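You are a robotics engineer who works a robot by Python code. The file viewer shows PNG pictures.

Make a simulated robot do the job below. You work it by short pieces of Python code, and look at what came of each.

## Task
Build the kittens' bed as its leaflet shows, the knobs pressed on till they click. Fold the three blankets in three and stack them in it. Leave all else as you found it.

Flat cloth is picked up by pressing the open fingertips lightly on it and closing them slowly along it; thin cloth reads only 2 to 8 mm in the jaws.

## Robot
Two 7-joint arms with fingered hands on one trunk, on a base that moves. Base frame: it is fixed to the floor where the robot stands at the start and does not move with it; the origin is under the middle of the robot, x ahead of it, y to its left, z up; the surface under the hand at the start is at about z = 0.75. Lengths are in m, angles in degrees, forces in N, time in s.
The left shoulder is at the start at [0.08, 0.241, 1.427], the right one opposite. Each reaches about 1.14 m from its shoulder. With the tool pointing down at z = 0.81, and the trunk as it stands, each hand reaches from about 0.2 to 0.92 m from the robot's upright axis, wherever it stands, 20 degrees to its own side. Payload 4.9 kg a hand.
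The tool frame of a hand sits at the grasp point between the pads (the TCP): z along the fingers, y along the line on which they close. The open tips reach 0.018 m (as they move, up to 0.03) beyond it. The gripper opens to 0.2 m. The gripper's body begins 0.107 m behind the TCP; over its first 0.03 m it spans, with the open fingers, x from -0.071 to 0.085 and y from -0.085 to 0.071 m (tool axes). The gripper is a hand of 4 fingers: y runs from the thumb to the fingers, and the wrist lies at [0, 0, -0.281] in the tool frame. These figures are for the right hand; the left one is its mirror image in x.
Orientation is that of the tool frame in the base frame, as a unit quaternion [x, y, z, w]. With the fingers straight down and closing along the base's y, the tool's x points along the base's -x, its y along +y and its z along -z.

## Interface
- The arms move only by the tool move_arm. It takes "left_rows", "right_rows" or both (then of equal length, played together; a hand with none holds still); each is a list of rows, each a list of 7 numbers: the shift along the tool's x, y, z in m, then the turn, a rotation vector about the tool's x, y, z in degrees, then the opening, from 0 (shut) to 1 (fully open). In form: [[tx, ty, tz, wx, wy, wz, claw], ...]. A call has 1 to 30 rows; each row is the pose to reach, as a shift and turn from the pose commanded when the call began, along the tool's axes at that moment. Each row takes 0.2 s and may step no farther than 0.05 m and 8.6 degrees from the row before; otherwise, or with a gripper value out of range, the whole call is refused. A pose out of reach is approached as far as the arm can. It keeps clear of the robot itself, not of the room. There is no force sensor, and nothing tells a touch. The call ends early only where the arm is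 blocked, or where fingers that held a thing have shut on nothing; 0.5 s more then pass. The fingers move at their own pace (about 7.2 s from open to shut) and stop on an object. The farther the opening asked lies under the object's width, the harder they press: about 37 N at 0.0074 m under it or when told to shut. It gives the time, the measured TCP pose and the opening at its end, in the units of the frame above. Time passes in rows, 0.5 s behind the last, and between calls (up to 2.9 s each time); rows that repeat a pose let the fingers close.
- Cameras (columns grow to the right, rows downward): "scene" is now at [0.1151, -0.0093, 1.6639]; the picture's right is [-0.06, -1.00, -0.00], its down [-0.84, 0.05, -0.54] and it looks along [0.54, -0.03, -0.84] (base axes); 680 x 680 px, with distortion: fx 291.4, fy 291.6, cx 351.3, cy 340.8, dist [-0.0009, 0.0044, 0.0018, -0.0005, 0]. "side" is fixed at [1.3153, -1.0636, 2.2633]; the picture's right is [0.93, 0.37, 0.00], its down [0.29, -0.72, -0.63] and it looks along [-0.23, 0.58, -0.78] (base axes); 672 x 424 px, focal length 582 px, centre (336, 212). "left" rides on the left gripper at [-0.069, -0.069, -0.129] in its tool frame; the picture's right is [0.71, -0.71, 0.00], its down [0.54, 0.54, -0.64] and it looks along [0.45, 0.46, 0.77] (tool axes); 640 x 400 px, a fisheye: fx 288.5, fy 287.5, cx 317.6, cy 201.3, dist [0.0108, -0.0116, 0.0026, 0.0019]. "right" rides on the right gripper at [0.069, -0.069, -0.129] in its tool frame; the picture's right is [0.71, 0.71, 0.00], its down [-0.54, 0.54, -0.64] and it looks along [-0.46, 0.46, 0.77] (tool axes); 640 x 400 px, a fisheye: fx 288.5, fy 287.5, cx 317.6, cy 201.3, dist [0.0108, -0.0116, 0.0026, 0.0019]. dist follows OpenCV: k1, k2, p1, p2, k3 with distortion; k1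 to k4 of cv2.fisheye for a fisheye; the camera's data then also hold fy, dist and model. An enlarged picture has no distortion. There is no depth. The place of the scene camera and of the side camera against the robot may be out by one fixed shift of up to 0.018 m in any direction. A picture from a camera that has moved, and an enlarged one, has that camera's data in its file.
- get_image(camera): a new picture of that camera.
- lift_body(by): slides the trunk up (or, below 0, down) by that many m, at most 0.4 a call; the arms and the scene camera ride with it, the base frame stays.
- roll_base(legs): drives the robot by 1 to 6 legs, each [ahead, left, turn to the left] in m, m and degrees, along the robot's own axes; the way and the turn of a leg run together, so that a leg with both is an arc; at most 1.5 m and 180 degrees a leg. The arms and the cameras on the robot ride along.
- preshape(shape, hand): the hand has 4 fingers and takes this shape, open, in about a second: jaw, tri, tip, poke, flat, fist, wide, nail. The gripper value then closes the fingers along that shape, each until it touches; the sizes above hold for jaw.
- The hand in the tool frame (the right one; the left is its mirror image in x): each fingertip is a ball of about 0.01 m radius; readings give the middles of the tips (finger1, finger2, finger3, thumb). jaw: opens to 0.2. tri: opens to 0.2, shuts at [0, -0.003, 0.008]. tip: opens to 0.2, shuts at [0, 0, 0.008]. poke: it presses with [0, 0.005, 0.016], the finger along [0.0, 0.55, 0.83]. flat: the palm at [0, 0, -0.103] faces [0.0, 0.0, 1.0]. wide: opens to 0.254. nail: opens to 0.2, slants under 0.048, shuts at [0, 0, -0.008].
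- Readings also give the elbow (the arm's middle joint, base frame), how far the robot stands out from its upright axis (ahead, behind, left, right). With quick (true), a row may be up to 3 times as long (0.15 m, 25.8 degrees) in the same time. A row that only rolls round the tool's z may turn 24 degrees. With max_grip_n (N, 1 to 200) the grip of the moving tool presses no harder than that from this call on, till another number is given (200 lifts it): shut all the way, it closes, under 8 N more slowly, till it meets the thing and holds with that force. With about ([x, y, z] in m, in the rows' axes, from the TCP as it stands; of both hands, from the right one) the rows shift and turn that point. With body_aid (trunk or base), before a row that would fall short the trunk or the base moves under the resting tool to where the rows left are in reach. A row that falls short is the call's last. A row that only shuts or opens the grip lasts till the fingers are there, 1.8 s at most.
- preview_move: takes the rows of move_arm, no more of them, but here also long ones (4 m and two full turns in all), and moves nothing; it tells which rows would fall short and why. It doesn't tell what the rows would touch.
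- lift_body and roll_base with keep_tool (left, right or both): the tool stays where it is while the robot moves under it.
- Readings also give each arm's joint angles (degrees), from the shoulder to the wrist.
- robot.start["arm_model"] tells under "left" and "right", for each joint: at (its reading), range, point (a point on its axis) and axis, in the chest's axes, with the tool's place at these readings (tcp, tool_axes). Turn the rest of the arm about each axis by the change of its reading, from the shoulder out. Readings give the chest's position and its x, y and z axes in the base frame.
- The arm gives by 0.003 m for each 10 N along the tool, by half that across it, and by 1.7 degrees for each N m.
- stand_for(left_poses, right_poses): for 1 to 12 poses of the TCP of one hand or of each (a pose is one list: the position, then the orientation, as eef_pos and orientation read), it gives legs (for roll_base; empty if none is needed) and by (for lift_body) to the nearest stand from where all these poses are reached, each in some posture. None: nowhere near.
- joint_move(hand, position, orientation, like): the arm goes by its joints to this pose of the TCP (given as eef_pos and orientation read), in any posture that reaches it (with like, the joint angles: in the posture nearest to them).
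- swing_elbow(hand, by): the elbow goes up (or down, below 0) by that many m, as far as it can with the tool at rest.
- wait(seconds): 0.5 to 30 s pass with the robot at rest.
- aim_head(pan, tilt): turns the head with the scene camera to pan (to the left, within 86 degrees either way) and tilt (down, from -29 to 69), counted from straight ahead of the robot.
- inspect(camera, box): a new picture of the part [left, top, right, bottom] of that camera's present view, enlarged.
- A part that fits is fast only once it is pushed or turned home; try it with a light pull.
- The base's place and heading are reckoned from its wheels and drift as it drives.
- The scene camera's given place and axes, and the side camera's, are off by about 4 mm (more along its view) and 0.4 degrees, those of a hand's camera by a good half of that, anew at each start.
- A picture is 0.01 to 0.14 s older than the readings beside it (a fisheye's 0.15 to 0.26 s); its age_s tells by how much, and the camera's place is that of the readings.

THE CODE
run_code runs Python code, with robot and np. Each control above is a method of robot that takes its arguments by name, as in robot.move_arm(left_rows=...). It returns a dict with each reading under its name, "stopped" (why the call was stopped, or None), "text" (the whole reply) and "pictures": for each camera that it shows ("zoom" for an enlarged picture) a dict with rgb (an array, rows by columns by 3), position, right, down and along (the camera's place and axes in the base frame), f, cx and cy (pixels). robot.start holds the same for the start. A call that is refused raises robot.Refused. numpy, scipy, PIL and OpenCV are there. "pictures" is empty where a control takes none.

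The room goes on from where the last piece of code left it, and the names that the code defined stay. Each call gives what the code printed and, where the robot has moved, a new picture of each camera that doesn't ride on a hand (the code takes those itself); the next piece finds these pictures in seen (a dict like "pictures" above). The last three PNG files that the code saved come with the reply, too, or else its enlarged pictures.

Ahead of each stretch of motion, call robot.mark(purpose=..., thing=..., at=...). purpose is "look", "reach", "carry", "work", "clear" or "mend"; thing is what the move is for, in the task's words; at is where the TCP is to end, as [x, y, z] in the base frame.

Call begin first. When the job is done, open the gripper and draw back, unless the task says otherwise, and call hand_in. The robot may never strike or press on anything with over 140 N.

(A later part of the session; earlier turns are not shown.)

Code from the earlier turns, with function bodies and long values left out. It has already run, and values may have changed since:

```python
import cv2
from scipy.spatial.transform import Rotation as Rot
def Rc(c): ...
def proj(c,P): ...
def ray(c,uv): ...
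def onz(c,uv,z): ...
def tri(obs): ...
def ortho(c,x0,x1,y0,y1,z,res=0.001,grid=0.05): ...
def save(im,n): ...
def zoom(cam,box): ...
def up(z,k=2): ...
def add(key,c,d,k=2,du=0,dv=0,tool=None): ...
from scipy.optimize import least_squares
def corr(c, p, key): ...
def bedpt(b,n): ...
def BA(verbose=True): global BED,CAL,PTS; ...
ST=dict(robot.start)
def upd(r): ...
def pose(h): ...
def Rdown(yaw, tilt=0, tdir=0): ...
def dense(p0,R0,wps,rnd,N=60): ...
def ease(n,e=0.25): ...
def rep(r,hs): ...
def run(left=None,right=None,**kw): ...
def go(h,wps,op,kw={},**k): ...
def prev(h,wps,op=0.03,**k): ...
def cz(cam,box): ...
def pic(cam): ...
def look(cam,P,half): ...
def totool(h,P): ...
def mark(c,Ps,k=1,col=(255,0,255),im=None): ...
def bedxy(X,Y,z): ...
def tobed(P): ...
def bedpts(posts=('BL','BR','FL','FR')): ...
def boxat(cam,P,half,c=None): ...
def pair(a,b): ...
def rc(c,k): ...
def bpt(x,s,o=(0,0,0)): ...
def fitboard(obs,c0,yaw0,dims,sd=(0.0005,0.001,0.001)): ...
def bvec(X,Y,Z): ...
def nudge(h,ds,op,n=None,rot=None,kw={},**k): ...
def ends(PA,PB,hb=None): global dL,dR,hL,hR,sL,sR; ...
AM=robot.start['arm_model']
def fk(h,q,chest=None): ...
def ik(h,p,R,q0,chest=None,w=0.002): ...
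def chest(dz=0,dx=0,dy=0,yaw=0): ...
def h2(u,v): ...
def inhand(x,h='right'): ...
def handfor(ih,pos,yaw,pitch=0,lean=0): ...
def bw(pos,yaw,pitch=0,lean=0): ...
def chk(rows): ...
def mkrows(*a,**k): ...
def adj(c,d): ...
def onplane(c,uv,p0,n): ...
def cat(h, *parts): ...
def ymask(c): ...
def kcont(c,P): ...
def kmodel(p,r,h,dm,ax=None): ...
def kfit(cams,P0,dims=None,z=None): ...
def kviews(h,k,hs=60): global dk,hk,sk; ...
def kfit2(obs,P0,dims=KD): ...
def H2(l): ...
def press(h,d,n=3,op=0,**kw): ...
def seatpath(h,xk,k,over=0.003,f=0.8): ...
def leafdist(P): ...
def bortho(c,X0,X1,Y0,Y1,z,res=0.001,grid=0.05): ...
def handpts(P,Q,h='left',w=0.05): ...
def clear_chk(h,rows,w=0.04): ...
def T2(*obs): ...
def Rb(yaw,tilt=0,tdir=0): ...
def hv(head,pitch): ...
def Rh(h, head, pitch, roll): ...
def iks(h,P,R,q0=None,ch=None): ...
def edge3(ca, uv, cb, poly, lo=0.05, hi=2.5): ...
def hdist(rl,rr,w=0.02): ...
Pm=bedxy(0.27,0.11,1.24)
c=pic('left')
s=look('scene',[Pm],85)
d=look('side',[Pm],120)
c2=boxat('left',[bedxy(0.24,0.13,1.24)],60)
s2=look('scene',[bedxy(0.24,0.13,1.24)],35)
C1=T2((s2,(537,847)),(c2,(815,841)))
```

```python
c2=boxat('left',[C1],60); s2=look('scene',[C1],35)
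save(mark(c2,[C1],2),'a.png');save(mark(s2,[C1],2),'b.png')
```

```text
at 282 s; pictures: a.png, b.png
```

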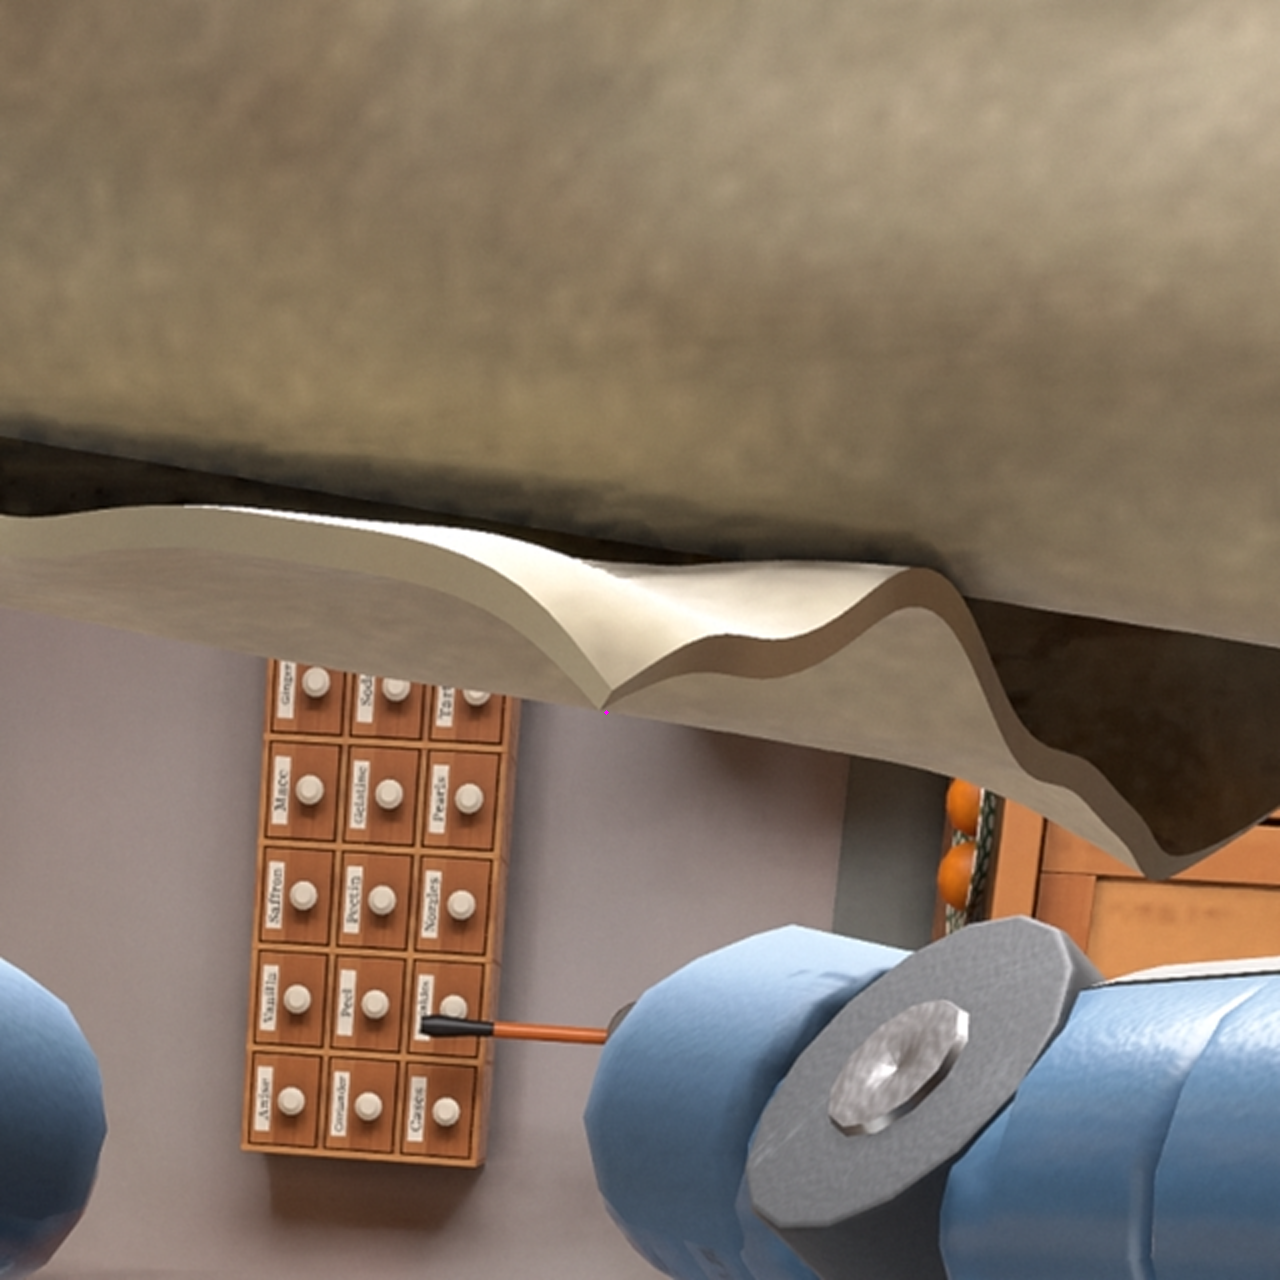

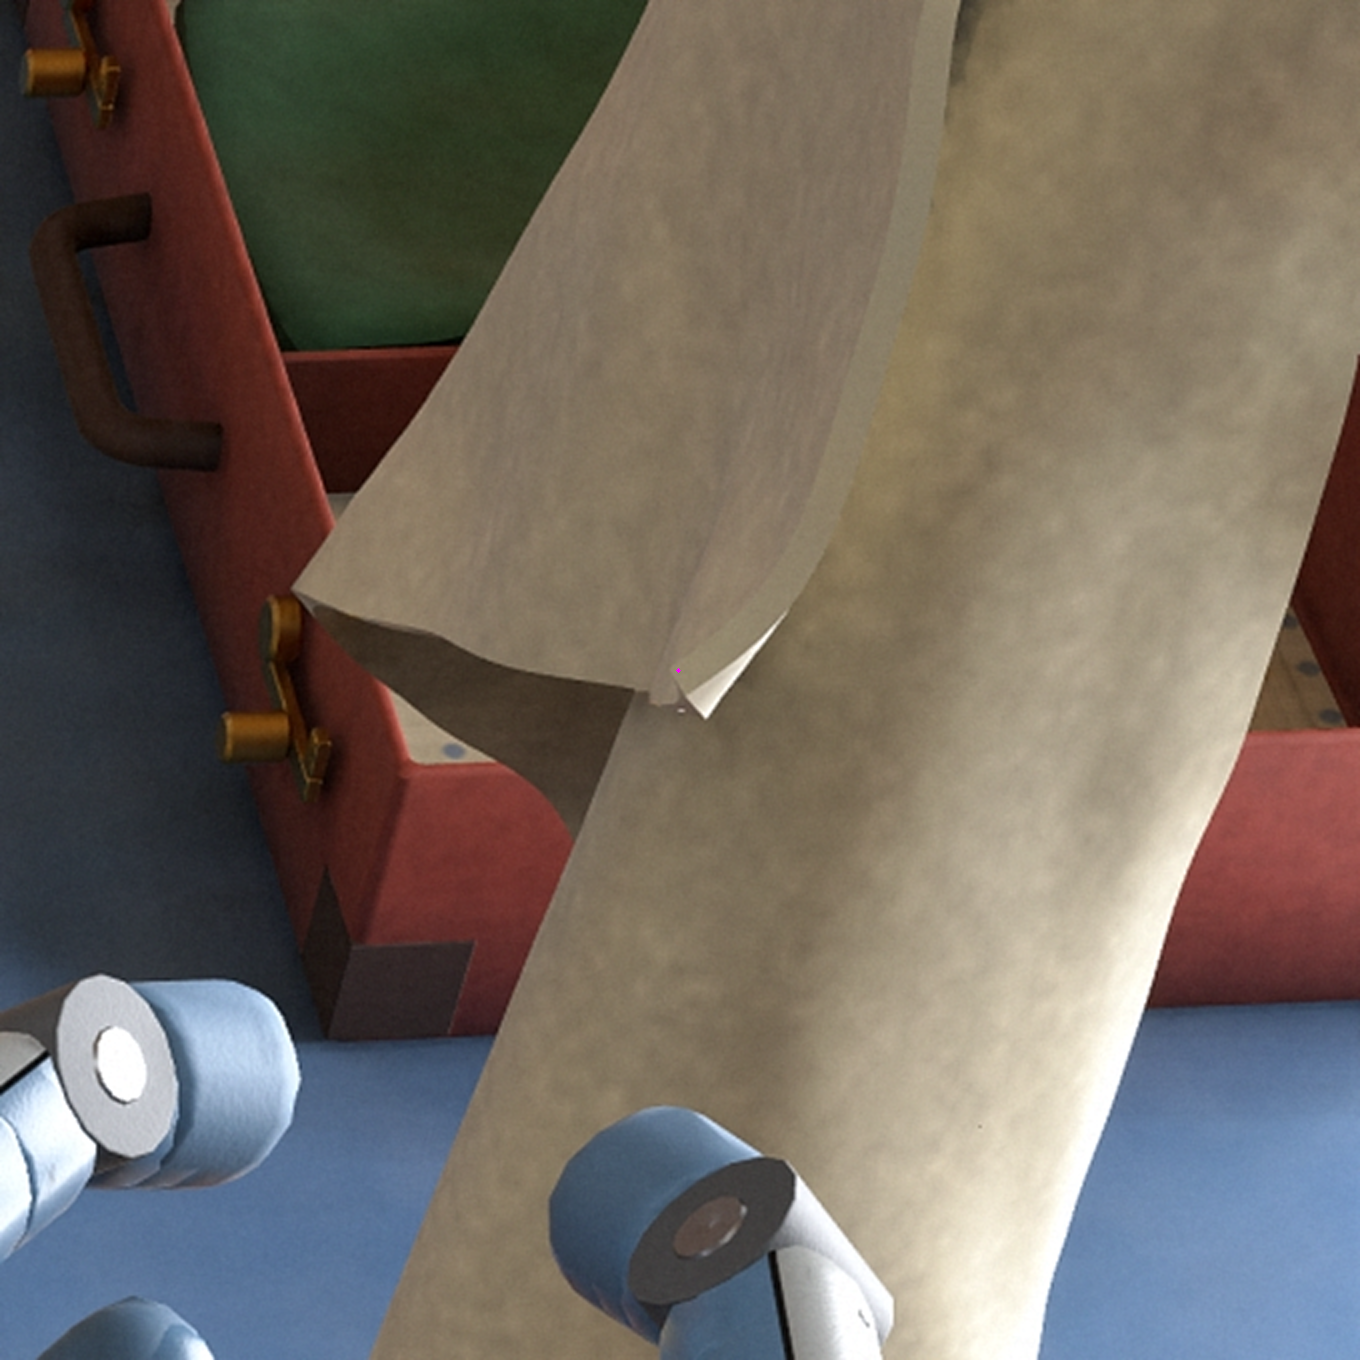

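```python
poly=[(603,702),(570,655),(520,605),(450,562),(380,545),(280,530),(180,527),(0,537)]
S=[edge3(s2,uv,c2,poly,0.6,1.0) for uv in [(740,640),(790,585),(845,470),(900,290)]]
for uv in [(700,655),(790,655),(915,590)]: edge3(c2,uv,s2,[(678,680),(695,700),(690,712),(655,700)],0.2,0.5)
```

```text
[0.235 0.137 1.224] 0.7
[0.237 0.132 1.23 ] 0.8
[0.243 0.127 1.241] 0.3
[0.251 0.124 1.261] 0.8
[0.243 0.136 1.209] 6.6
[0.255 0.134 1.199] 0.5
[0.275 0.122 1.185] 0.3
at 282 s; pictures: none, as the robot has not moved
```

```python
tgt=bedxy(0.256,0.128,1.222); RG=Rh('left',-32,-15,90); a=RG.apply([0,0,1]); TG=tgt-0.008*a
wl=[(TG-0.07*hv(-32,-8),RG),(TG,RG)]
rl=mkrows('left',wl,0.05,n=12,rnd=0.03,e=0.35);chk(rl)
t=robot.preview_move(left_rows=rl)['text'];print(t[:60])
r=run(left=rl)
c2=boxat('left',[tgt],70); s2=look('scene',[tgt],35)
save(mark(c2,[tgt],2),'a.png');save(mark(s2,[tgt],2),'b.png')
```

```text
step 0.022 4.7
every row is in reach
left fingertips at the last pose, as n
t 285.0 stopped None
left [ 0.6934 -0.3526  1.2238] yaw -61.77 z [ 0.654 -0.712 -0.255] w 0.0498 J [90.7, -41.2, -115.8, 106.8, -11.1, -50.0, 16.8] el [0.171, 0.023, 1.121]
at 285 s; pictures: scene, side, a.png, b.png
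```

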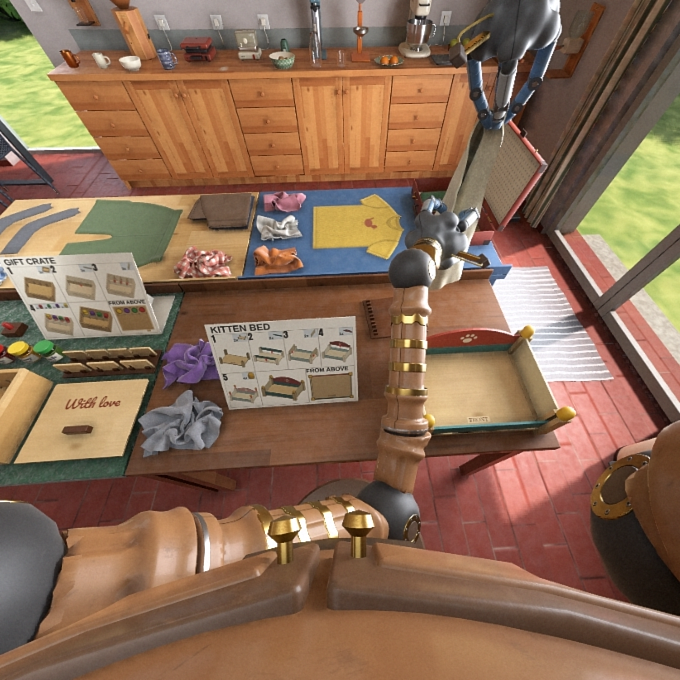

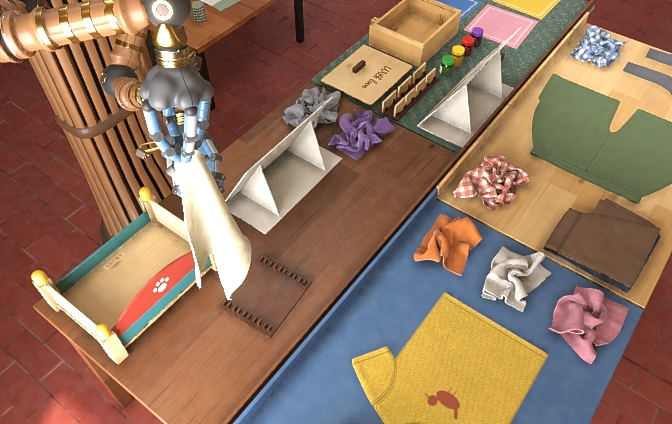

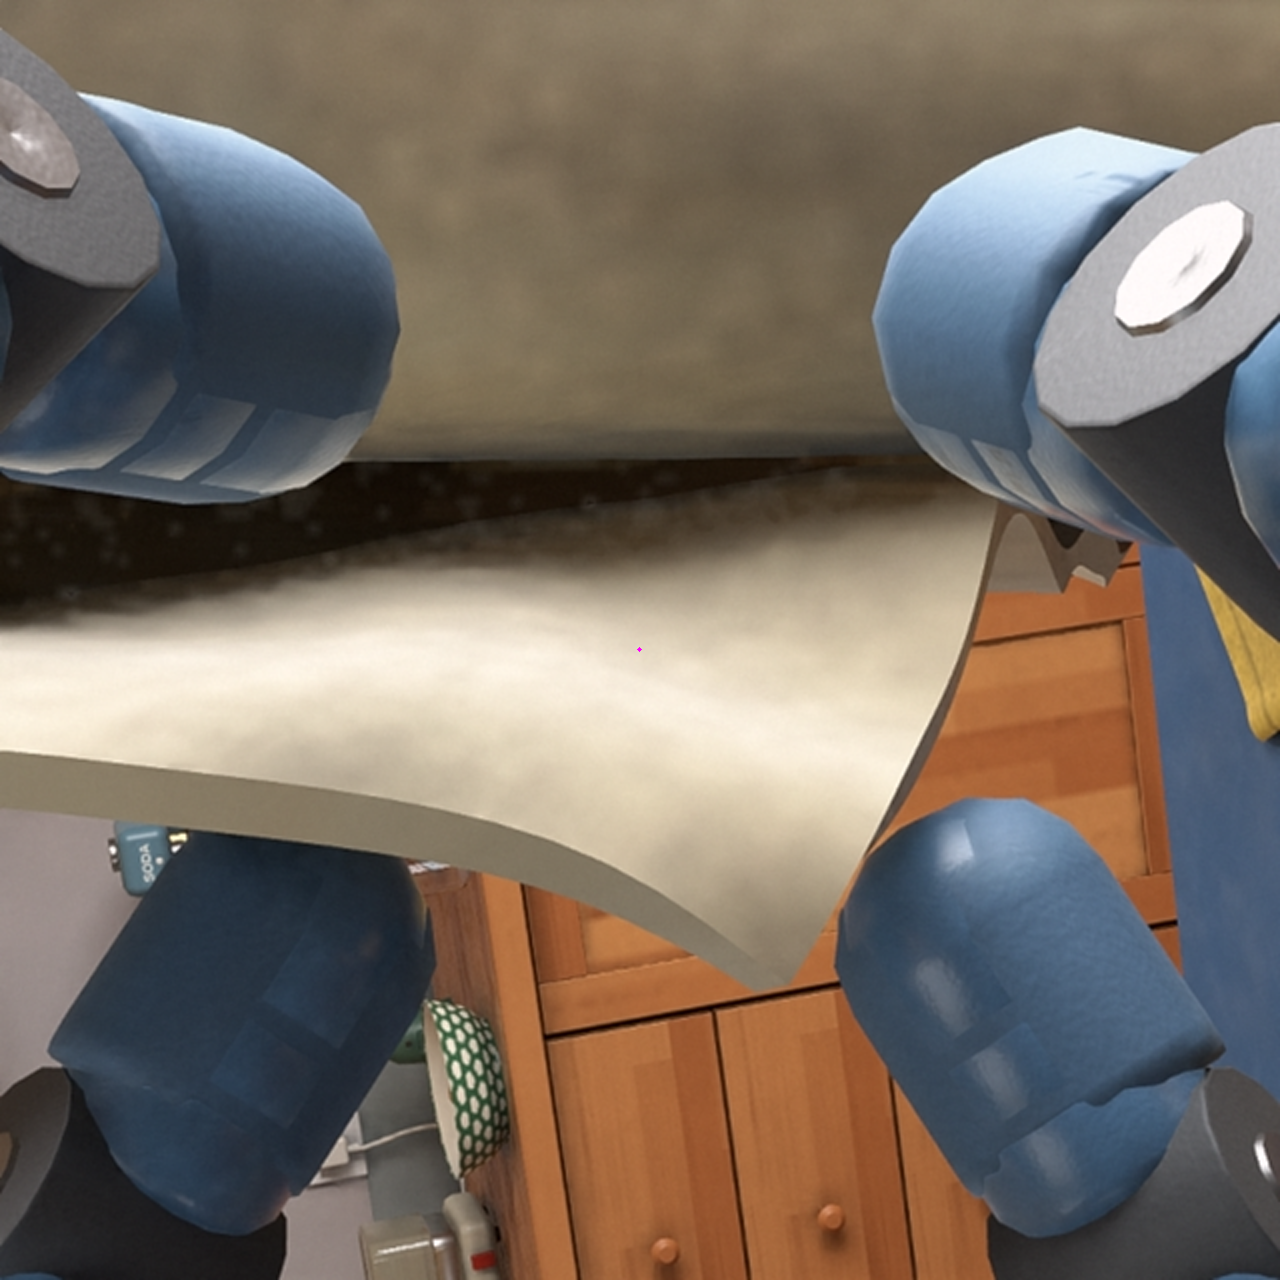

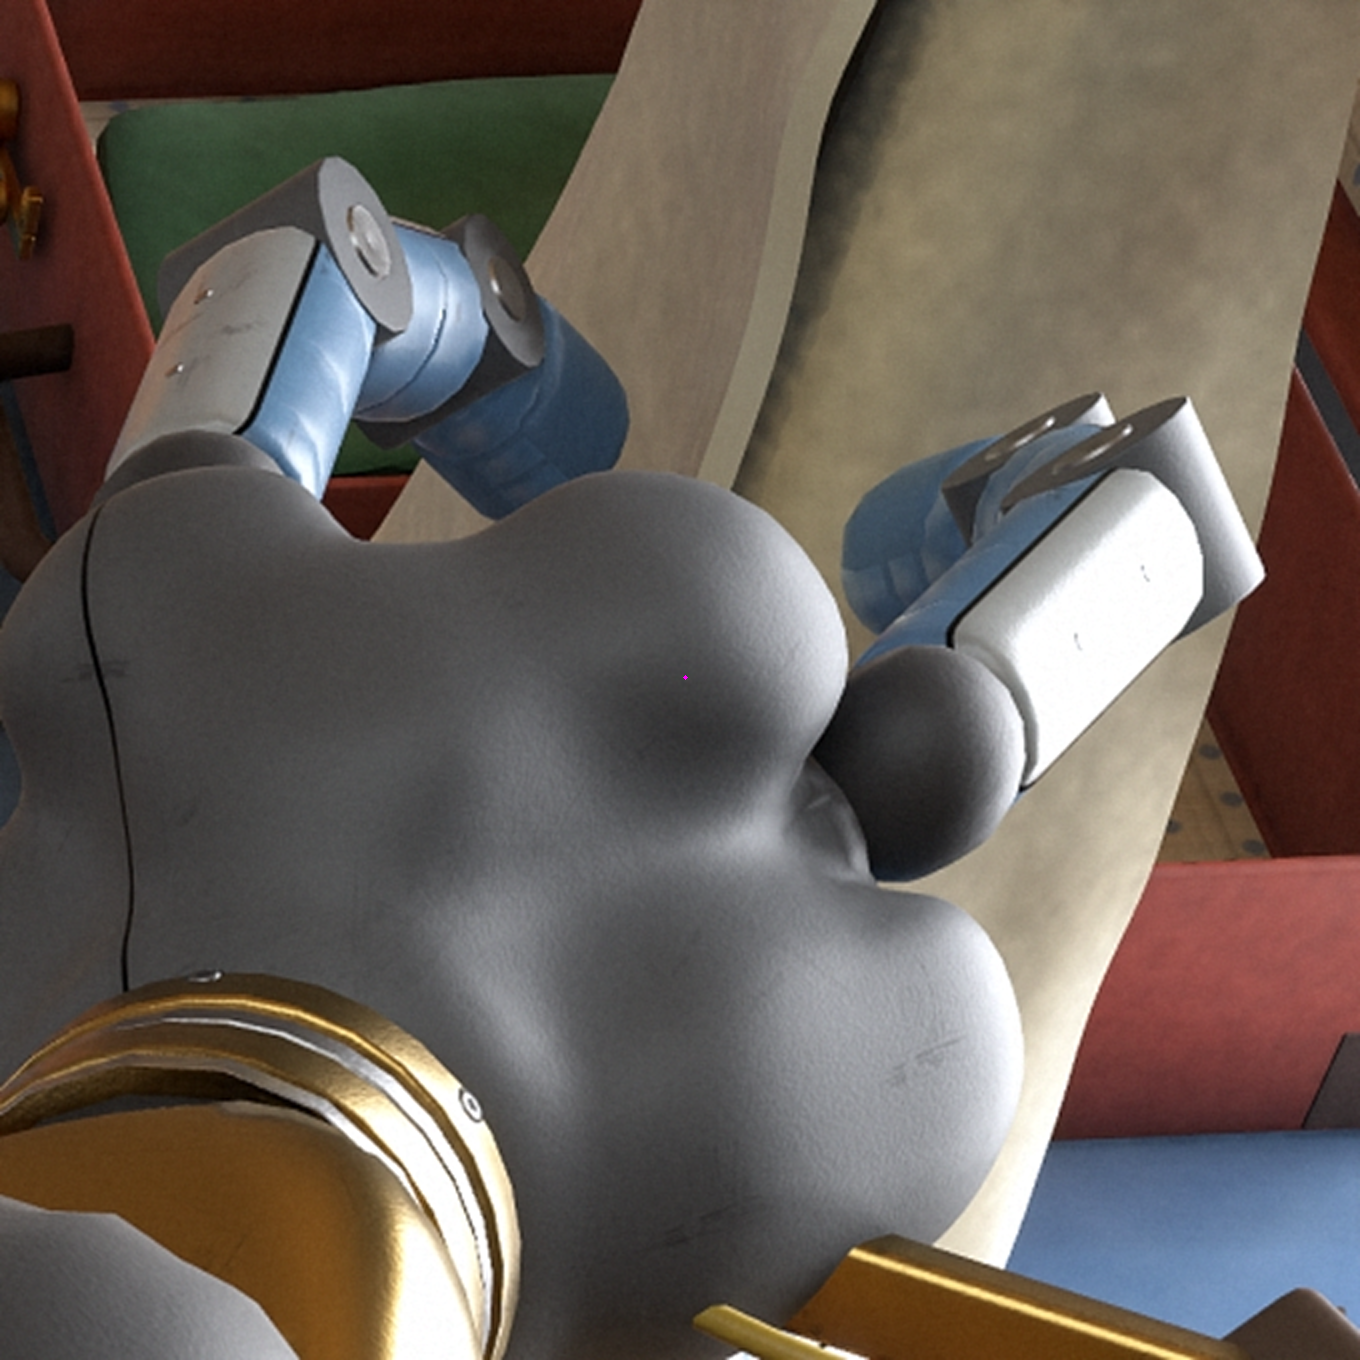

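```python
print((proj(c2,C1)*2).round())
r=run(left=[[0,0,0,0,0,0,0]],max_grip_n=20); print(np.round(ST['left_fingertips'],4))
c2=boxat('left',[tgt],70); save(c2['rgb'],'a.png')
RHL=Rh('left',-20,-70,180); RHR=Rh('right',20,-70,180)
for q0 in [ST['left_joint angles'],[20,70,-80,90,65,-85,30]]:
    iks('left',bedxy(0.05,0.115,1.33),RHL,q0)
iks('right',bedxy(0.05,-0.115,1.33),RHR)
```

```text
[[800. 895.]]
t 288.1 stopped None
left [ 0.6934 -0.3523  1.2241] yaw -61.77 z [ 0.654 -0.712 -0.255] w 0.0 J [90.7, -41.2, -115.8, 106.8, -11.2, -50.0, 16.8] el [0.171, 0.023, 1.121]
[[-0.0102 -0.0002  0.0132]
 [ 0.0035  0.0131  0.0123]
 [ 0.0144  0.0026  0.0089]
 [ 0.     -0.0085  0.01  ]]
[  95.  -66. -139.   97.  -59. -115.  -51.] 1.43 el [-0.33  0.25  1.29] wr [-0.05  0.15  1.58]
[ -11.   93.  -74.   95.   74. -103.   37.] 0.0 el [0.04 0.54 1.48] wr [-0.04  0.15  1.59]
[ 95.  83. -64. 119.  95. -96. -41.] 0.0 el [-0.4  -0.26  1.41] wr [-0.04 -0.15  1.59]
at 289 s; pictures: scene, side, a.png
```

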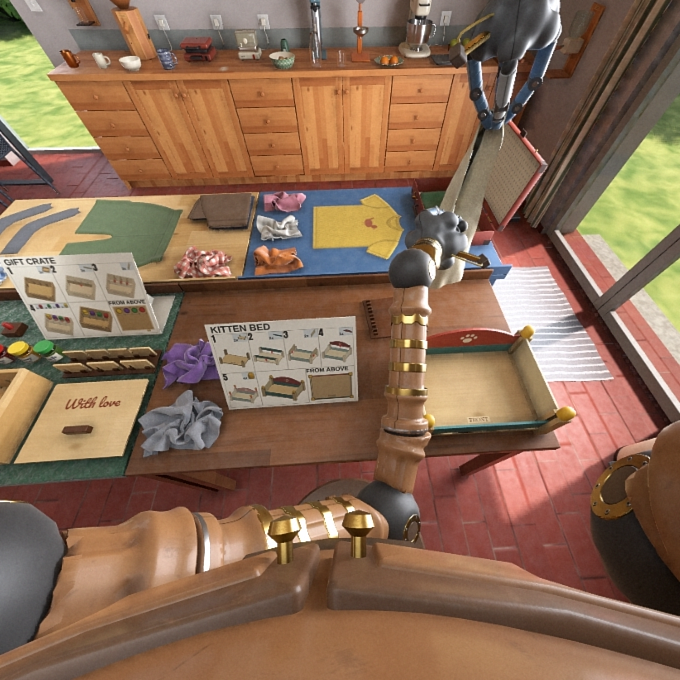

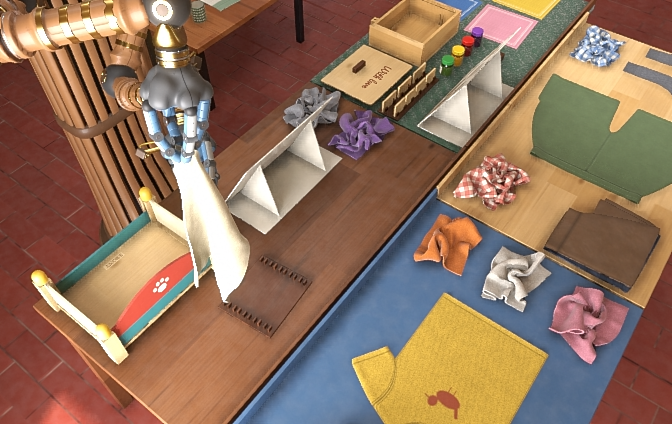

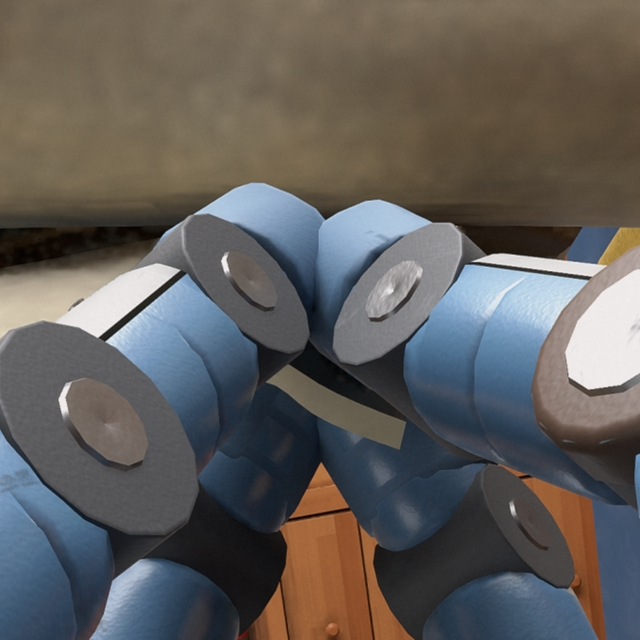

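```python
def sim(h,rows,q=None,every=4,ch=None,start=None,pr=True):
    p,R=start or pose(h);q=ST[h+'_joint angles'] if q is None else q;E=0
    lo,hi=np.array(AM[h]['range']).T
    for i,r_ in enumerate(rows):
        P=p+R.apply(r_[:3]);Q=R*Rot.from_rotvec(r_[3:6],degrees=True);q,e=ik(h,P,Q,q,ch);E=max(E,e)
        if pr and (i%every==every-1 or i==len(rows)-1): print(h[0],i,q,e,'el',tobed(fk(h,q,ch)[2][3])[0].round(2))
    return q
wl=[(bedxy(0.24,0.15,1.29),Rh('left',-35,-35,150)),(bedxy(0.18,0.105,1.36),Rh('left',-20,-60,195))]
rl=mkrows('left',wl,0,n=24,rnd=0.03);chk(rl);sim('left',rl);
sim('left',rl,q=ik('left',*pose('left'),[20,50,-70,107,60,-40,30])[0]);
```

```text
step 0.014 5.9
l 3 [  94.  -41. -120.  107.  -11.  -55.   10.] 0.0 el [-0.34  0.36  1.12]
l 7 [ 102.  -42. -129.  108.  -13.  -69.   -7.] 0.0 el [-0.3   0.36  1.13]
l 11 [ 107.  -47. -136.  107.  -18.  -81.  -27.] 0.0 el [-0.26  0.34  1.16]
l 15 [ 107.  -57. -138.  101.  -31.  -93.  -47.] 0.0 el [-0.25  0.3   1.23]
l 19 [ 107.  -66. -142.   91.  -45. -103.  -60.] 0.36 el [-0.25  0.27  1.29]
l 23 [ 107.  -66. -146.   89.  -48. -106.  -63.] 1.99 el [-0.25  0.27  1.3 ]
l 3 [ -1.  39. -57. 107.  -5. -64.  75.] 0.0 el [-0.09  0.62  1.11]
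l 7 [  3.  48. -61. 108.   8. -72.  57.] 0.0 el [-0.05  0.65  1.16]
l 11 [  4.  60. -65. 107.  21. -79.  40.] 0.0 el [0.   0.65 1.24]
l 15 [ -0.  72. -65. 101.  36. -89.  25.] 0.0 el [0.04 0.63 1.32]
l 19 [  -9.   83.  -64.   90.   50. -100.   10.] 0.0 el [0.04 0.56 1.41]
l 23 [ -12.   86.  -64.   84.   53. -104.    4.] 0.0 el [0.04 0.54 1.43]
at 289 s; pictures: none, as the robot has not moved
```

```python
def swivel(h,P,R,q,el_t,ch=None):
    lo,hi=np.array(AM[h]['range']).T
    def res(x):
        A,Q,pts=fk(h,x,ch); return np.concatenate([(A-P)*300,(Q*R.inv()).as_rotvec()*100,(pts[3]-el_t)*1.0])
    return least_squares(res,np.clip(q,lo+1,hi-1),bounds=(lo,hi)).x
ql=swivel('left',*pose('left'),np.array(ST['left_joint angles']),bedxy(-0.2,0.47,0.0)); print(ql.round(),tobed(fk('left',ql)[2][3]).round(2))
sim('left',rl,q=ql);
wl2=[(bedxy(0.24,0.18,1.27),Rh('left',-65,-25,120)),(bedxy(0.20,0.15,1.33),Rh('left',-70,-55,130)),(bedxy(0.18,0.105,1.36),Rh('left',-30,-62,170))]
rl2=mkrows('left',wl2,0,n=26,rnd=0.02);chk(rl2);sim('left',rl2,q=ql);print();sim('left',rl2);
```

```text
[ 107.  -30. -141.  106.  -13.  -53.   37.] [[-0.3   0.43  1.07]]
l 3 [ 107.  -32. -140.  107.  -11.  -58.   25.] 0.0 el [-0.29  0.42  1.08]
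l 7 [ 107.  -39. -137.  108.  -11.  -70.   -1.] 0.0 el [-0.28  0.38  1.12]
l 11 [ 107.  -47. -136.  107.  -18.  -81.  -27.] 0.0 el [-0.26  0.34  1.16]
l 15 [ 107.  -57. -138.  101.  -31.  -93.  -47.] 0.0 el [-0.25  0.3   1.23]
l 19 [ 107.  -66. -142.   91.  -45. -103.  -60.] 0.36 el [-0.25  0.27  1.29]
l 23 [ 107.  -66. -146.   89.  -48. -106.  -63.] 1.99 el [-0.25  0.27  1.3 ]
step 0.014 5.5
l 3 [ 107.  -31. -138.  107.   -5.  -56.   24.] 0.0 el [-0.29  0.43  1.08]
l 7 [ 107.  -38. -127.  109.   10.  -71.   -9.] 0.0 el [-0.28  0.39  1.11]
l 11 [ 107.  -56. -112.  107.    5.  -94.  -45.] 0.0 el [-0.25  0.31  1.21]
l 15 [ 107.  -66. -118.  103.  -18. -105.  -55.] 1.64 el [-0.24  0.28  1.28]
l 19 [ 107.  -66. -133.   98.  -33. -110.  -53.] 3.57 el [-0.24  0.27  1.29]
l 23 [ 107.  -66. -142.   92.  -43. -108.  -49.] 2.86 el [-0.25  0.27  1.29]
l 25 [ 107.  -66. -144.   91.  -44. -107.  -49.] 2.82 el [-0.25  0.27  1.29]

l 3 [  95.  -39. -119.  107.   -4.  -55.    9.] 0.0 el [-0.33  0.37  1.11]
l 7 [ 106.  -39. -126.  109.   10.  -72.  -10.] 0.0 el [-0.28  0.39  1.11]
l 11 [ 107.  -56. -112.  107.    5.  -94.  -45.] 0.0 el [-0.25  0.31  1.21]
l 15 [ 107.  -66. -118.  103.  -18. -105.  -55.] 1.64 el [-0.24  0.28  1.28]
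l 19 [ 107.  -66. -133.   98.  -33. -110.  -53.] 3.57 el [-0.24  0.27  1.29]
l 23 [ 107.  -66. -142.   92.  -43. -108.  -49.] 2.86 el [-0.25  0.27  1.29]
l 25 [ 107.  -66. -144.   91.  -44. -107.  -49.] 2.82 el [-0.25  0.27  1.29]
at 289 s; pictures: none, as the robot has not moved
```

```python
print(np.round(AM['left']['axis'],2)[:3],AM['left']['at'])
def chb(dX,dY,dz=0): v=bvec(dX,dY,0); return chest(dz,v[0],v[1])
for dX in [0,-0.08]:
  for h in ['left','right']:
    q=ST[h+'_joint angles']
    for f in np.linspace(0.05,1,20):
        ch=chb(dX*f,-0.37*f); q,e=ik(h,*pose(h),q,ch)
        if round(f*20)%5==0: print(h[0],dX,round(f,2),q,e,tobed(fk(h,q,ch)[2][3])[0].round(2))
    globals()['q_'+h]=q
  sim('left',rl,q=q_left,ch=ch)
```

```text
[[-0.    0.    1.  ]
 [ 1.   -0.05  0.  ]
 [ 0.04  0.8   0.6 ]] [86.86, -53.17, -79.84, 146.97, -60.38, -115.22, 39.56]
l 0 0.25 [  93.  -35. -114.  116.   -2.  -58.   14.] 0.0 [-0.34  0.3   1.09]
l 0 0.5 [  97.  -30. -111.  123.    7.  -65.   11.] 0.0 [-0.33  0.25  1.07]
l 0 0.75 [ 104.  -26. -107.  128.   17.  -73.    7.] 0.0 [-0.3   0.2   1.05]
l 0 1.0 [107. -43. -90. 131.  21. -87. -15.] 0.7 [-0.26  0.02  1.12]
r 0 0.25 [  37.  112.  -83.   83.   94. -105.   62.] 0.0 [-0.04 -0.13  1.62]
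r 0 0.5 [  27.  112.  -85.   79.   94. -106.   68.] 0.0 [-0.01 -0.15  1.62]
r 0 0.75 [  16.  112.  -87.   73.   94. -108.   72.] 0.0 [ 0.02 -0.17  1.62]
r 0 1.0 [   4.  112.  -90.   63.   94. -109.   73.] 0.0 [ 0.02 -0.18  1.61]
l 3 [107. -46. -90. 132.  18. -90. -24.] 1.86 el [-0.26 -0.    1.14]
l 7 [107. -59. -90. 135.   2. -96. -53.] 4.4 el [-0.24 -0.06  1.22]
l 11 [107. -66. -95. 136. -15. -97. -79.] 5.85 el [-0.23 -0.09  1.27]
l 15 [ 107.  -66. -107.  135.  -32. -102.  -94.] 6.27 el [-0.23 -0.09  1.28]
l 19 [ 107.  -66. -120.  132.  -52. -107. -106.] 6.11 el [-0.24 -0.09  1.28]
l 23 [ 107.  -66. -125.  130.  -59. -109. -111.] 5.96 el [-0.24 -0.1   1.29]
l -0.08 0.25 [  97.  -36. -115.  113.   -1.  -57.   12.] 0.0 [-0.34  0.3   1.09]
l -0.08 0.5 [ 104.  -34. -114.  118.    8.  -65.    7.] 0.0 [-0.33  0.23  1.08]
l -0.08 0.75 [107. -49. -97. 119.  13. -77. -16.] 0.0 [-0.31  0.07  1.16]
l -0.08 1.0 [107. -48. -90. 123.  18. -76. -20.] 4.92 [-0.34 -0.01  1.15]
r -0.08 0.25 [  35.  112.  -85.   79.   93. -104.   60.] 0.0 [-0.05 -0.11  1.62]
r -0.08 0.5 [  23.  112.  -87.   70.   92. -105.   62.] 0.0 [-0.04 -0.13  1.62]
r -0.08 0.75 [  10.  111.  -91.   57.   91. -106.   62.] 0.0 [-0.03 -0.13  1.61]
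r -0.08 1.0 [  -8.  110.  -95.   35.   87. -107.   56.] 0.0 [-0.06 -0.09  1.6 ]
l 3 [107. -51. -90. 124.  14. -78. -29.] 5.95 el [-0.33 -0.03  1.16]
l 7 [107. -63. -90. 127.  -1. -83. -56.] 8.13 el [-0.32 -0.07  1.24]
l 11 [107. -66. -95. 128. -14. -85. -77.] 9.48 el [-0.31 -0.09  1.27]
l 15 [ 107.  -66. -105.  128.  -30.  -90.  -92.] 9.86 el [-0.31 -0.09  1.27]
l 19 [ 107.  -66. -117.  125.  -48.  -96. -103.] 9.7 el [-0.32 -0.09  1.28]
l 23 [ 107.  -66. -121.  124.  -55.  -98. -108.] 9.55 el [-0.32 -0.09  1.28]
at 289 s; pictures: none, as the robot has not moved
```

```python
for A,B in [((0.12,0.20,1.22,-35,0,90),(0.04,0.33,1.27,-65,-15,100)),((0.10,0.20,1.20,-30,5,90),(0.03,0.33,1.25,-70,-10,100)),((0.12,0.21,1.22,-50,0,90),(0.02,0.35,1.27,-75,-15,90))]:
    wl=[(bedxy(*A[:3]),Rh('left',*A[3:])),(bedxy(*B[:3]),Rh('left',*B[3:])),(bedxy(0.03,0.42,1.32),Rh('left',-50,-55,140))]
    rl=mkrows('left',wl,0,n=28,rnd=0.04);chk(rl);sim('left',rl)
```

```text
step 0.026 5.5
l 3 [  87.  -36. -114.  111.   -8.  -48.   19.] 0.0 el [-0.37  0.39  1.09]
l 7 [  70.  -19. -105.  124.   -2.  -42.   28.] 0.0 el [-0.41  0.5   1.03]
l 11 [ 67.  -1. -99. 138.  22. -58.  24.] 0.0 el [-0.36  0.64  1.  ]
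l 15 [ 103.  -21. -113.  145.   38. -104.   -2.] 0.0 el [-0.32  0.5   1.03]
l 19 [ 107.  -26. -119.  147.   24. -115.  -16.] 5.88 el [-0.3   0.47  1.05]
l 23 [ 107.  -27. -128.  147.    3. -115.  -32.] 11.61 el [-0.3   0.46  1.06]
l 27 [  91.  -66. -116.  146.  -54. -115.  -84.] 6.01 el [-0.35  0.25  1.28]
step 0.029 6.2
l 3 [  84.  -35. -112.  111.   -9.  -45.   19.] 0.0 el [-0.38  0.39  1.09]
l 7 [ 55. -22. -91. 122.  -7. -29.  29.] 0.0 el [-0.46  0.5   1.03]
l 11 [ 27. -12. -56. 136.  28. -48.   8.] 0.0 el [-0.44  0.6   1.  ]
l 15 [ 32.   3. -47. 142.  53. -79.   7.] 0.0 el [-0.33  0.67  1.  ]
l 19 [ 28.  29. -46. 145.  56. -99.  22.] 0.0 el [-0.17  0.75  1.07]
l 23 [  23.   49.  -45.  144.   62. -115.   30.] 0.0 el [-0.05  0.78  1.17]
l 27 [  26.   59.  -50.  142.   67. -115.   34.] 0.0 el [-0.02  0.81  1.24]
step 0.028 5.8
l 3 [  88.  -35. -115.  112.   -2.  -51.   15.] 0.0 el [-0.37  0.39  1.09]
l 7 [  82.  -14. -111.  125.   22.  -49.   16.] 0.0 el [-0.37  0.54  1.02]
l 11 [  90.   -7. -108.  137.   45.  -73.   11.] 0.0 el [-0.35  0.6   1.  ]
l 15 [ 107.  -25. -109.  143.   48. -115.    1.] 1.02 el [-0.3   0.48  1.05]
l 19 [ 107.  -23. -116.  147.   32. -115.  -12.] 7.88 el [-0.3   0.49  1.04]
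l 23 [ 107.  -26. -127.  147.    5. -115.  -31.] 12.31 el [-0.3   0.47  1.05]
l 27 [  91.  -66. -116.  146.  -54. -115.  -84.] 6.01 el [-0.35  0.25  1.28]
at 289 s; pictures: none, as the robot has not moved
```

```python
def fsim(h,poses,q,ch=None):
    lo,hi=np.array(AM[h]['range']).T; q=np.array(q,float); out=[];E=0
    m=AM[h];ax=[np.array(a)/np.linalg.norm(a) for a in m['axis']];pt=[np.array(p) for p in m['point']]
    cp,ca=ch or (np.array(ST['chest position']),np.array(ST['chest axes']))
    for P,Q in poses:
        Pc=ca@(P-cp);Qc=ca@Q.as_matrix()
        for it in range(3):
            Rm=np.eye(3);t=np.zeros(3);A=[];B=[]
            for i in range(7):
                A.append(Rm@ax[i]);B.append(Rm@pt[i]+t);Rr=cv2.Rodrigues(ax[i]*np.radians(q[i]-m['at'][i]))[0]
                t=t+Rm@(pt[i]-Rr@pt[i]);Rm=Rm@Rr
            p=Rm@np.array(m['tcp'])+t;Rt=Rm@np.array(m['tool_axes']).T;A=np.array(A);B=np.array(B)
            J=np.vstack([np.cross(A,p-B).T,0.3*A.T]);e=np.concatenate([Pc-p,0.3*cv2.Rodrigues(Qc@Rt.T)[0].ravel()])
            q=np.clip(q+np.degrees(J.T@np.linalg.solve(J@J.T+1e-5*np.eye(6),e)),lo,hi)
        E=max(E,np.linalg.norm(e));out.append(q.copy())
    return np.array(out),E
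def toposes(h,rows,start=None):
    p,R=start or pose(h); return [(p+R.apply(r[:3]),R*Rot.from_rotvec(r[3:6],degrees=True)) for r in rows]
rng=np.random.default_rng(0);res=[]
END=(bedxy(0.10,0.30,1.35),Rh('left',-45,-45,140))
lo,hi=np.array(AM['left']['range']).T
for k in range(150):
    A=[rng.uniform(0.04,0.14),rng.uniform(0.17,0.26),rng.uniform(1.21,1.27),rng.uniform(-45,-20),rng.uniform(0,20),rng.uniform(80,120)]
    B=[rng.uniform(0.03,0.10),rng.uniform(0.26,0.33),rng.uniform(1.25,1.31),rng.uniform(-80,-55),rng.uniform(-15,10),rng.uniform(90,130)]
    wl=[(bedxy(*A[:3]),Rh('left',*A[3:])),(bedxy(*B[:3]),Rh('left',*B[3:])),END]
    rl=mkrows('left',wl,0,n=30,rnd=0.04);Q,E=fsim('left',toposes('left',rl),ST['left_joint angles'])
    if Q[-1,1]>20 and E<0.005:
        i=np.argmax(Q[:,1]>0); res.append((np.abs(np.diff(Q,axis=0)).sum(),Q[i,0],np.minimum(Q-lo,hi-Q).min(),np.round(A+B,2),Q[-1].round()))
res.sort(key=lambda x:x[0]);print(len(res))
for x in res[:10]: print(*[np.round(v,2) for v in x])
```

```text
70
466.59 64.67 7.2 [ 9.0000e-02  1.9000e-01  1.2600e+00 -4.0750e+01  1.1540e+01  1.0144e+02
  8.0000e-02  3.1000e-01  1.2600e+00 -6.4380e+01 -4.6500e+00  1.1457e+02] [ 23.  75. -65. 131.  57. -92.  46.]
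468.81 59.01 1.31 [ 1.1000e-01  2.2000e-01  1.2600e+00 -3.0880e+01  2.4600e+00  1.0568e+02
  4.0000e-02  3.2000e-01  1.2900e+00 -5.6500e+01  7.3000e-01  9.9010e+01] [ 24.  78. -67. 131.  58. -90.  47.]
471.56 72.8 6.22 [ 1.2000e-01  2.1000e-01  1.2600e+00 -4.0880e+01  2.9100e+00  8.9410e+01
  9.0000e-02  3.1000e-01  1.2700e+00 -5.6660e+01  6.5100e+00  1.0552e+02] [  18.   67.  -59.  131.   52. -100.   40.]
479.1 55.12 5.64 [ 6.0000e-02  2.0000e-01  1.2600e+00 -4.1880e+01  7.4600e+00  1.0595e+02
  5.0000e-02  3.2000e-01  1.2700e+00 -6.5250e+01 -6.1800e+00  9.4390e+01] [ 28.  89. -74. 131.  62. -79.  54.]
482.24 61.04 9.5 [ 9.0000e-02  1.9000e-01  1.2300e+00 -4.3940e+01  1.1630e+01  9.6970e+01
  8.0000e-02  3.0000e-01  1.2800e+00 -7.1200e+01 -1.3980e+01  1.2932e+02] [ 28.  88. -73. 131.  61. -80.  53.]
486.3 71.12 10.22 [ 1.400e-01  2.600e-01  1.210e+00 -4.306e+01  1.358e+01  8.872e+01
  8.000e-02  2.700e-01  1.270e+00 -7.185e+01 -8.840e+00  1.210e+02] [ 26.  84. -71. 131.  60. -84.  51.]
487.22 62.98 3.7 [ 1.0000e-01  1.8000e-01  1.2300e+00 -4.3160e+01  9.5200e+00  9.7140e+01
  6.0000e-02  3.0000e-01  1.2600e+00 -5.6660e+01  2.1000e+00  1.2295e+02] [ 23.  76. -65. 131.  57. -92.  46.]
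488.95 54.75 6.16 [ 1.2000e-01  1.8000e-01  1.2600e+00 -2.5220e+01  9.4100e+00  1.0215e+02
  6.0000e-02  2.6000e-01  1.2700e+00 -5.7170e+01 -3.0000e-02  9.3930e+01] [ 22.  74. -64. 131.  56. -94.  45.]
489.87 66.67 8.88 [ 1.0000e-01  2.6000e-01  1.2500e+00 -4.0060e+01  1.1970e+01  1.1565e+02
  7.0000e-02  2.9000e-01  1.2900e+00 -6.8650e+01  8.3000e-01  9.0280e+01] [ 29.  92. -75. 131.  63. -76.  55.]
491.58 59.57 4.98 [ 8.0000e-02  2.4000e-01  1.2400e+00 -4.0420e+01  5.9200e+00  1.0298e+02
  4.0000e-02  2.6000e-01  1.2800e+00 -6.0950e+01  3.5000e-01  1.0297e+02] [ 25.  81. -69. 131.  59. -87.  50.]
at 289 s; pictures: none, as the robot has not moved
```

```python
np.set_printoptions(suppress=True)
def both(wl,wr,n,opl=0,opr=0,e=0.25,rounds=2):
    # time-synchronous waypoints (equal spacing weighted by length), smoothed
    from scipy.spatial.transform import Slerp
    from scipy.ndimage import gaussian_filter1d as gf
    W={'left':[pose('left')]+wl,'right':[pose('right')]+wr};m=len(wl)
    L=np.array([max(max(np.linalg.norm(W[h][i+1][0]-W[h][i][0]),(W[h][i+1][1]*W[h][i][1].inv()).magnitude()*0.3) for h in W) for i in range(m)])+1e-6
    T=np.concatenate([[0],np.cumsum(L)]);N=int(T[-1]/0.001)+2;t=np.linspace(0,T[-1],N);out={}
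    for h,op in (('left',opl),('right',opr)):
        P=np.stack([np.interp(t,T,[w[0][k] for w in W[h]]) for k in range(3)],1);q=Slerp(T,Rot.concatenate([w[1] for w in W[h]]))(np.clip(t,0,T[-1])).as_quat()
        for i in range(1,N):
            if q[i]@q[i-1]<0:q[i]*=-1
        A=np.hstack([P,q]);k=min(N-1,int(rounds*30))
        if m>1 and rounds: A=gf(np.vstack([2*A[0]-A[k:0:-1],A,2*A[-1]-A[-2:-k-2:-1]]),rounds*7,axis=0)[k:k+N]
        p0,R0=W[h][0];rows=[];pv=np.zeros(3)
        for j,s_ in enumerate(ease(n,e)):
            f=s_*(N-1);i=min(int(f),N-2);x=A[i]*(1-(f-i))+A[i+1]*(f-i)
            v=(R0.inv()*Rot.from_quat(x[3:])).as_rotvec(degrees=True);mm=np.linalg.norm(v)
            if mm>1e-6 and np.linalg.norm(v*(1-360/mm)-pv)<np.linalg.norm(v-pv):v=v*(1-360/mm)
            pv=v;o=op((j+1)/n) if callable(op) else op
            rows.append([round(float(z),5) for z in(*R0.inv().apply(x[:3]-p0),*v,o/0.2)])
        out[h]=rows;chk(rows)
    hdist(out['left'],out['right'],0.02)
    for h in out:
        Q,E=fsim(h,toposes(h,out[h]),ST[h+'_joint angles']);print(h,'err',round(E,4),Q[len(Q)//2].round(),Q[-1].round())
    return out['left'],out['right']
wl=[(bedxy(0.10,0.19,1.25),Rh('left',-30,10,100)),(bedxy(0.07,0.29,1.275),Rh('left',-62,-3,108))]
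wr=[(bedxy(0.17,0.10,1.40),Rh('right',-5,-62,180)),(bedxy(0.14,0.155,1.39),Rh('right',20,-55,180))]
rl,rr=both(wl,wr,19)
print(robot.preview_move(left_rows=rl,right_rows=rr)['text'][:100])
```

```text
step 0.02 6.4
step 0.015 6.4
hands gap 0.124 tcp dist 0.187 0.218 0.191
left err 0.0036 [ 58. -21. -98. 121. -17. -25.  30.] [ 34.   4. -57. 138.  47. -61.   1.]
right err 0.0 [ 67. 105. -70. 119.  88. -89.  23.] [ 73.  95. -65. 132.  88. -78.  -3.]
every row is in reach
left fingertips at the last pose, as now bent (base frame): [[0.556, -0.168, 1
at 292 s; pictures: scene, side
```

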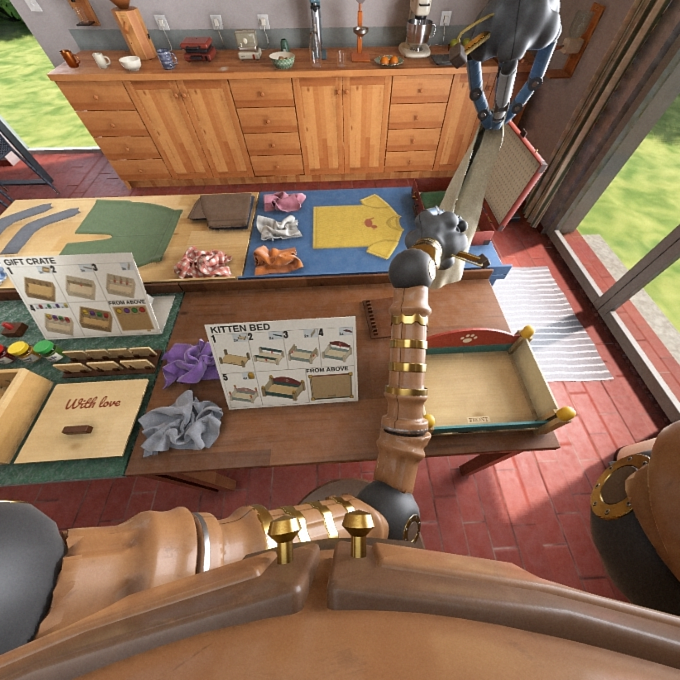

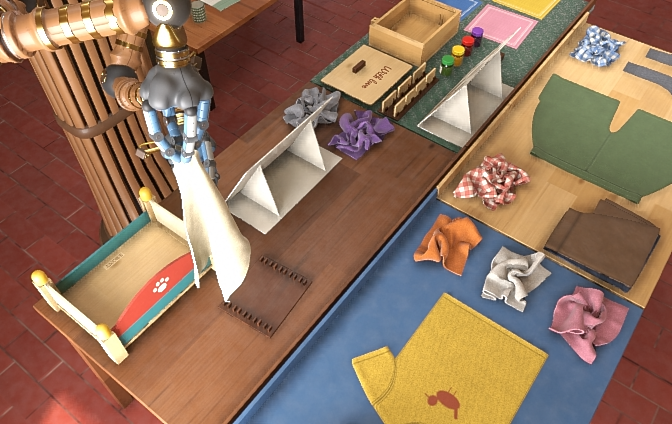

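```python
robot.mark(purpose='work',thing='cream blanket',at=[float(x) for x in wl[-1][0]])
r=run(left=rl,right=rr)
def grips():
    a=boxat('left',[pose('left')[0]],75)['rgb'];b=boxat('right',[pose('right')[0]],75)['rgb']; save(np.hstack([a,b]),'g.png')
grips()
```

```text
t 296.1 stopped None
left [ 0.5626 -0.1527  1.2756] yaw -83.14 z [ 0.224 -0.973 -0.055] w 0.0 J [32.1, 2.9, -54.1, 138.5, 46.5, -61.8, 1.2] el [0.268, 0.313, 1.002]
right [ 0.5941 -0.3016  1.3908] yaw -34.79 z [ 0.565  0.049 -0.823] w 0.0 J [73.1, 95.0, -64.8, 132.0, 88.0, -78.9, -3.1] el [0.136, -0.576, 1.504]
at 297 s; pictures: scene, side, g.png
```

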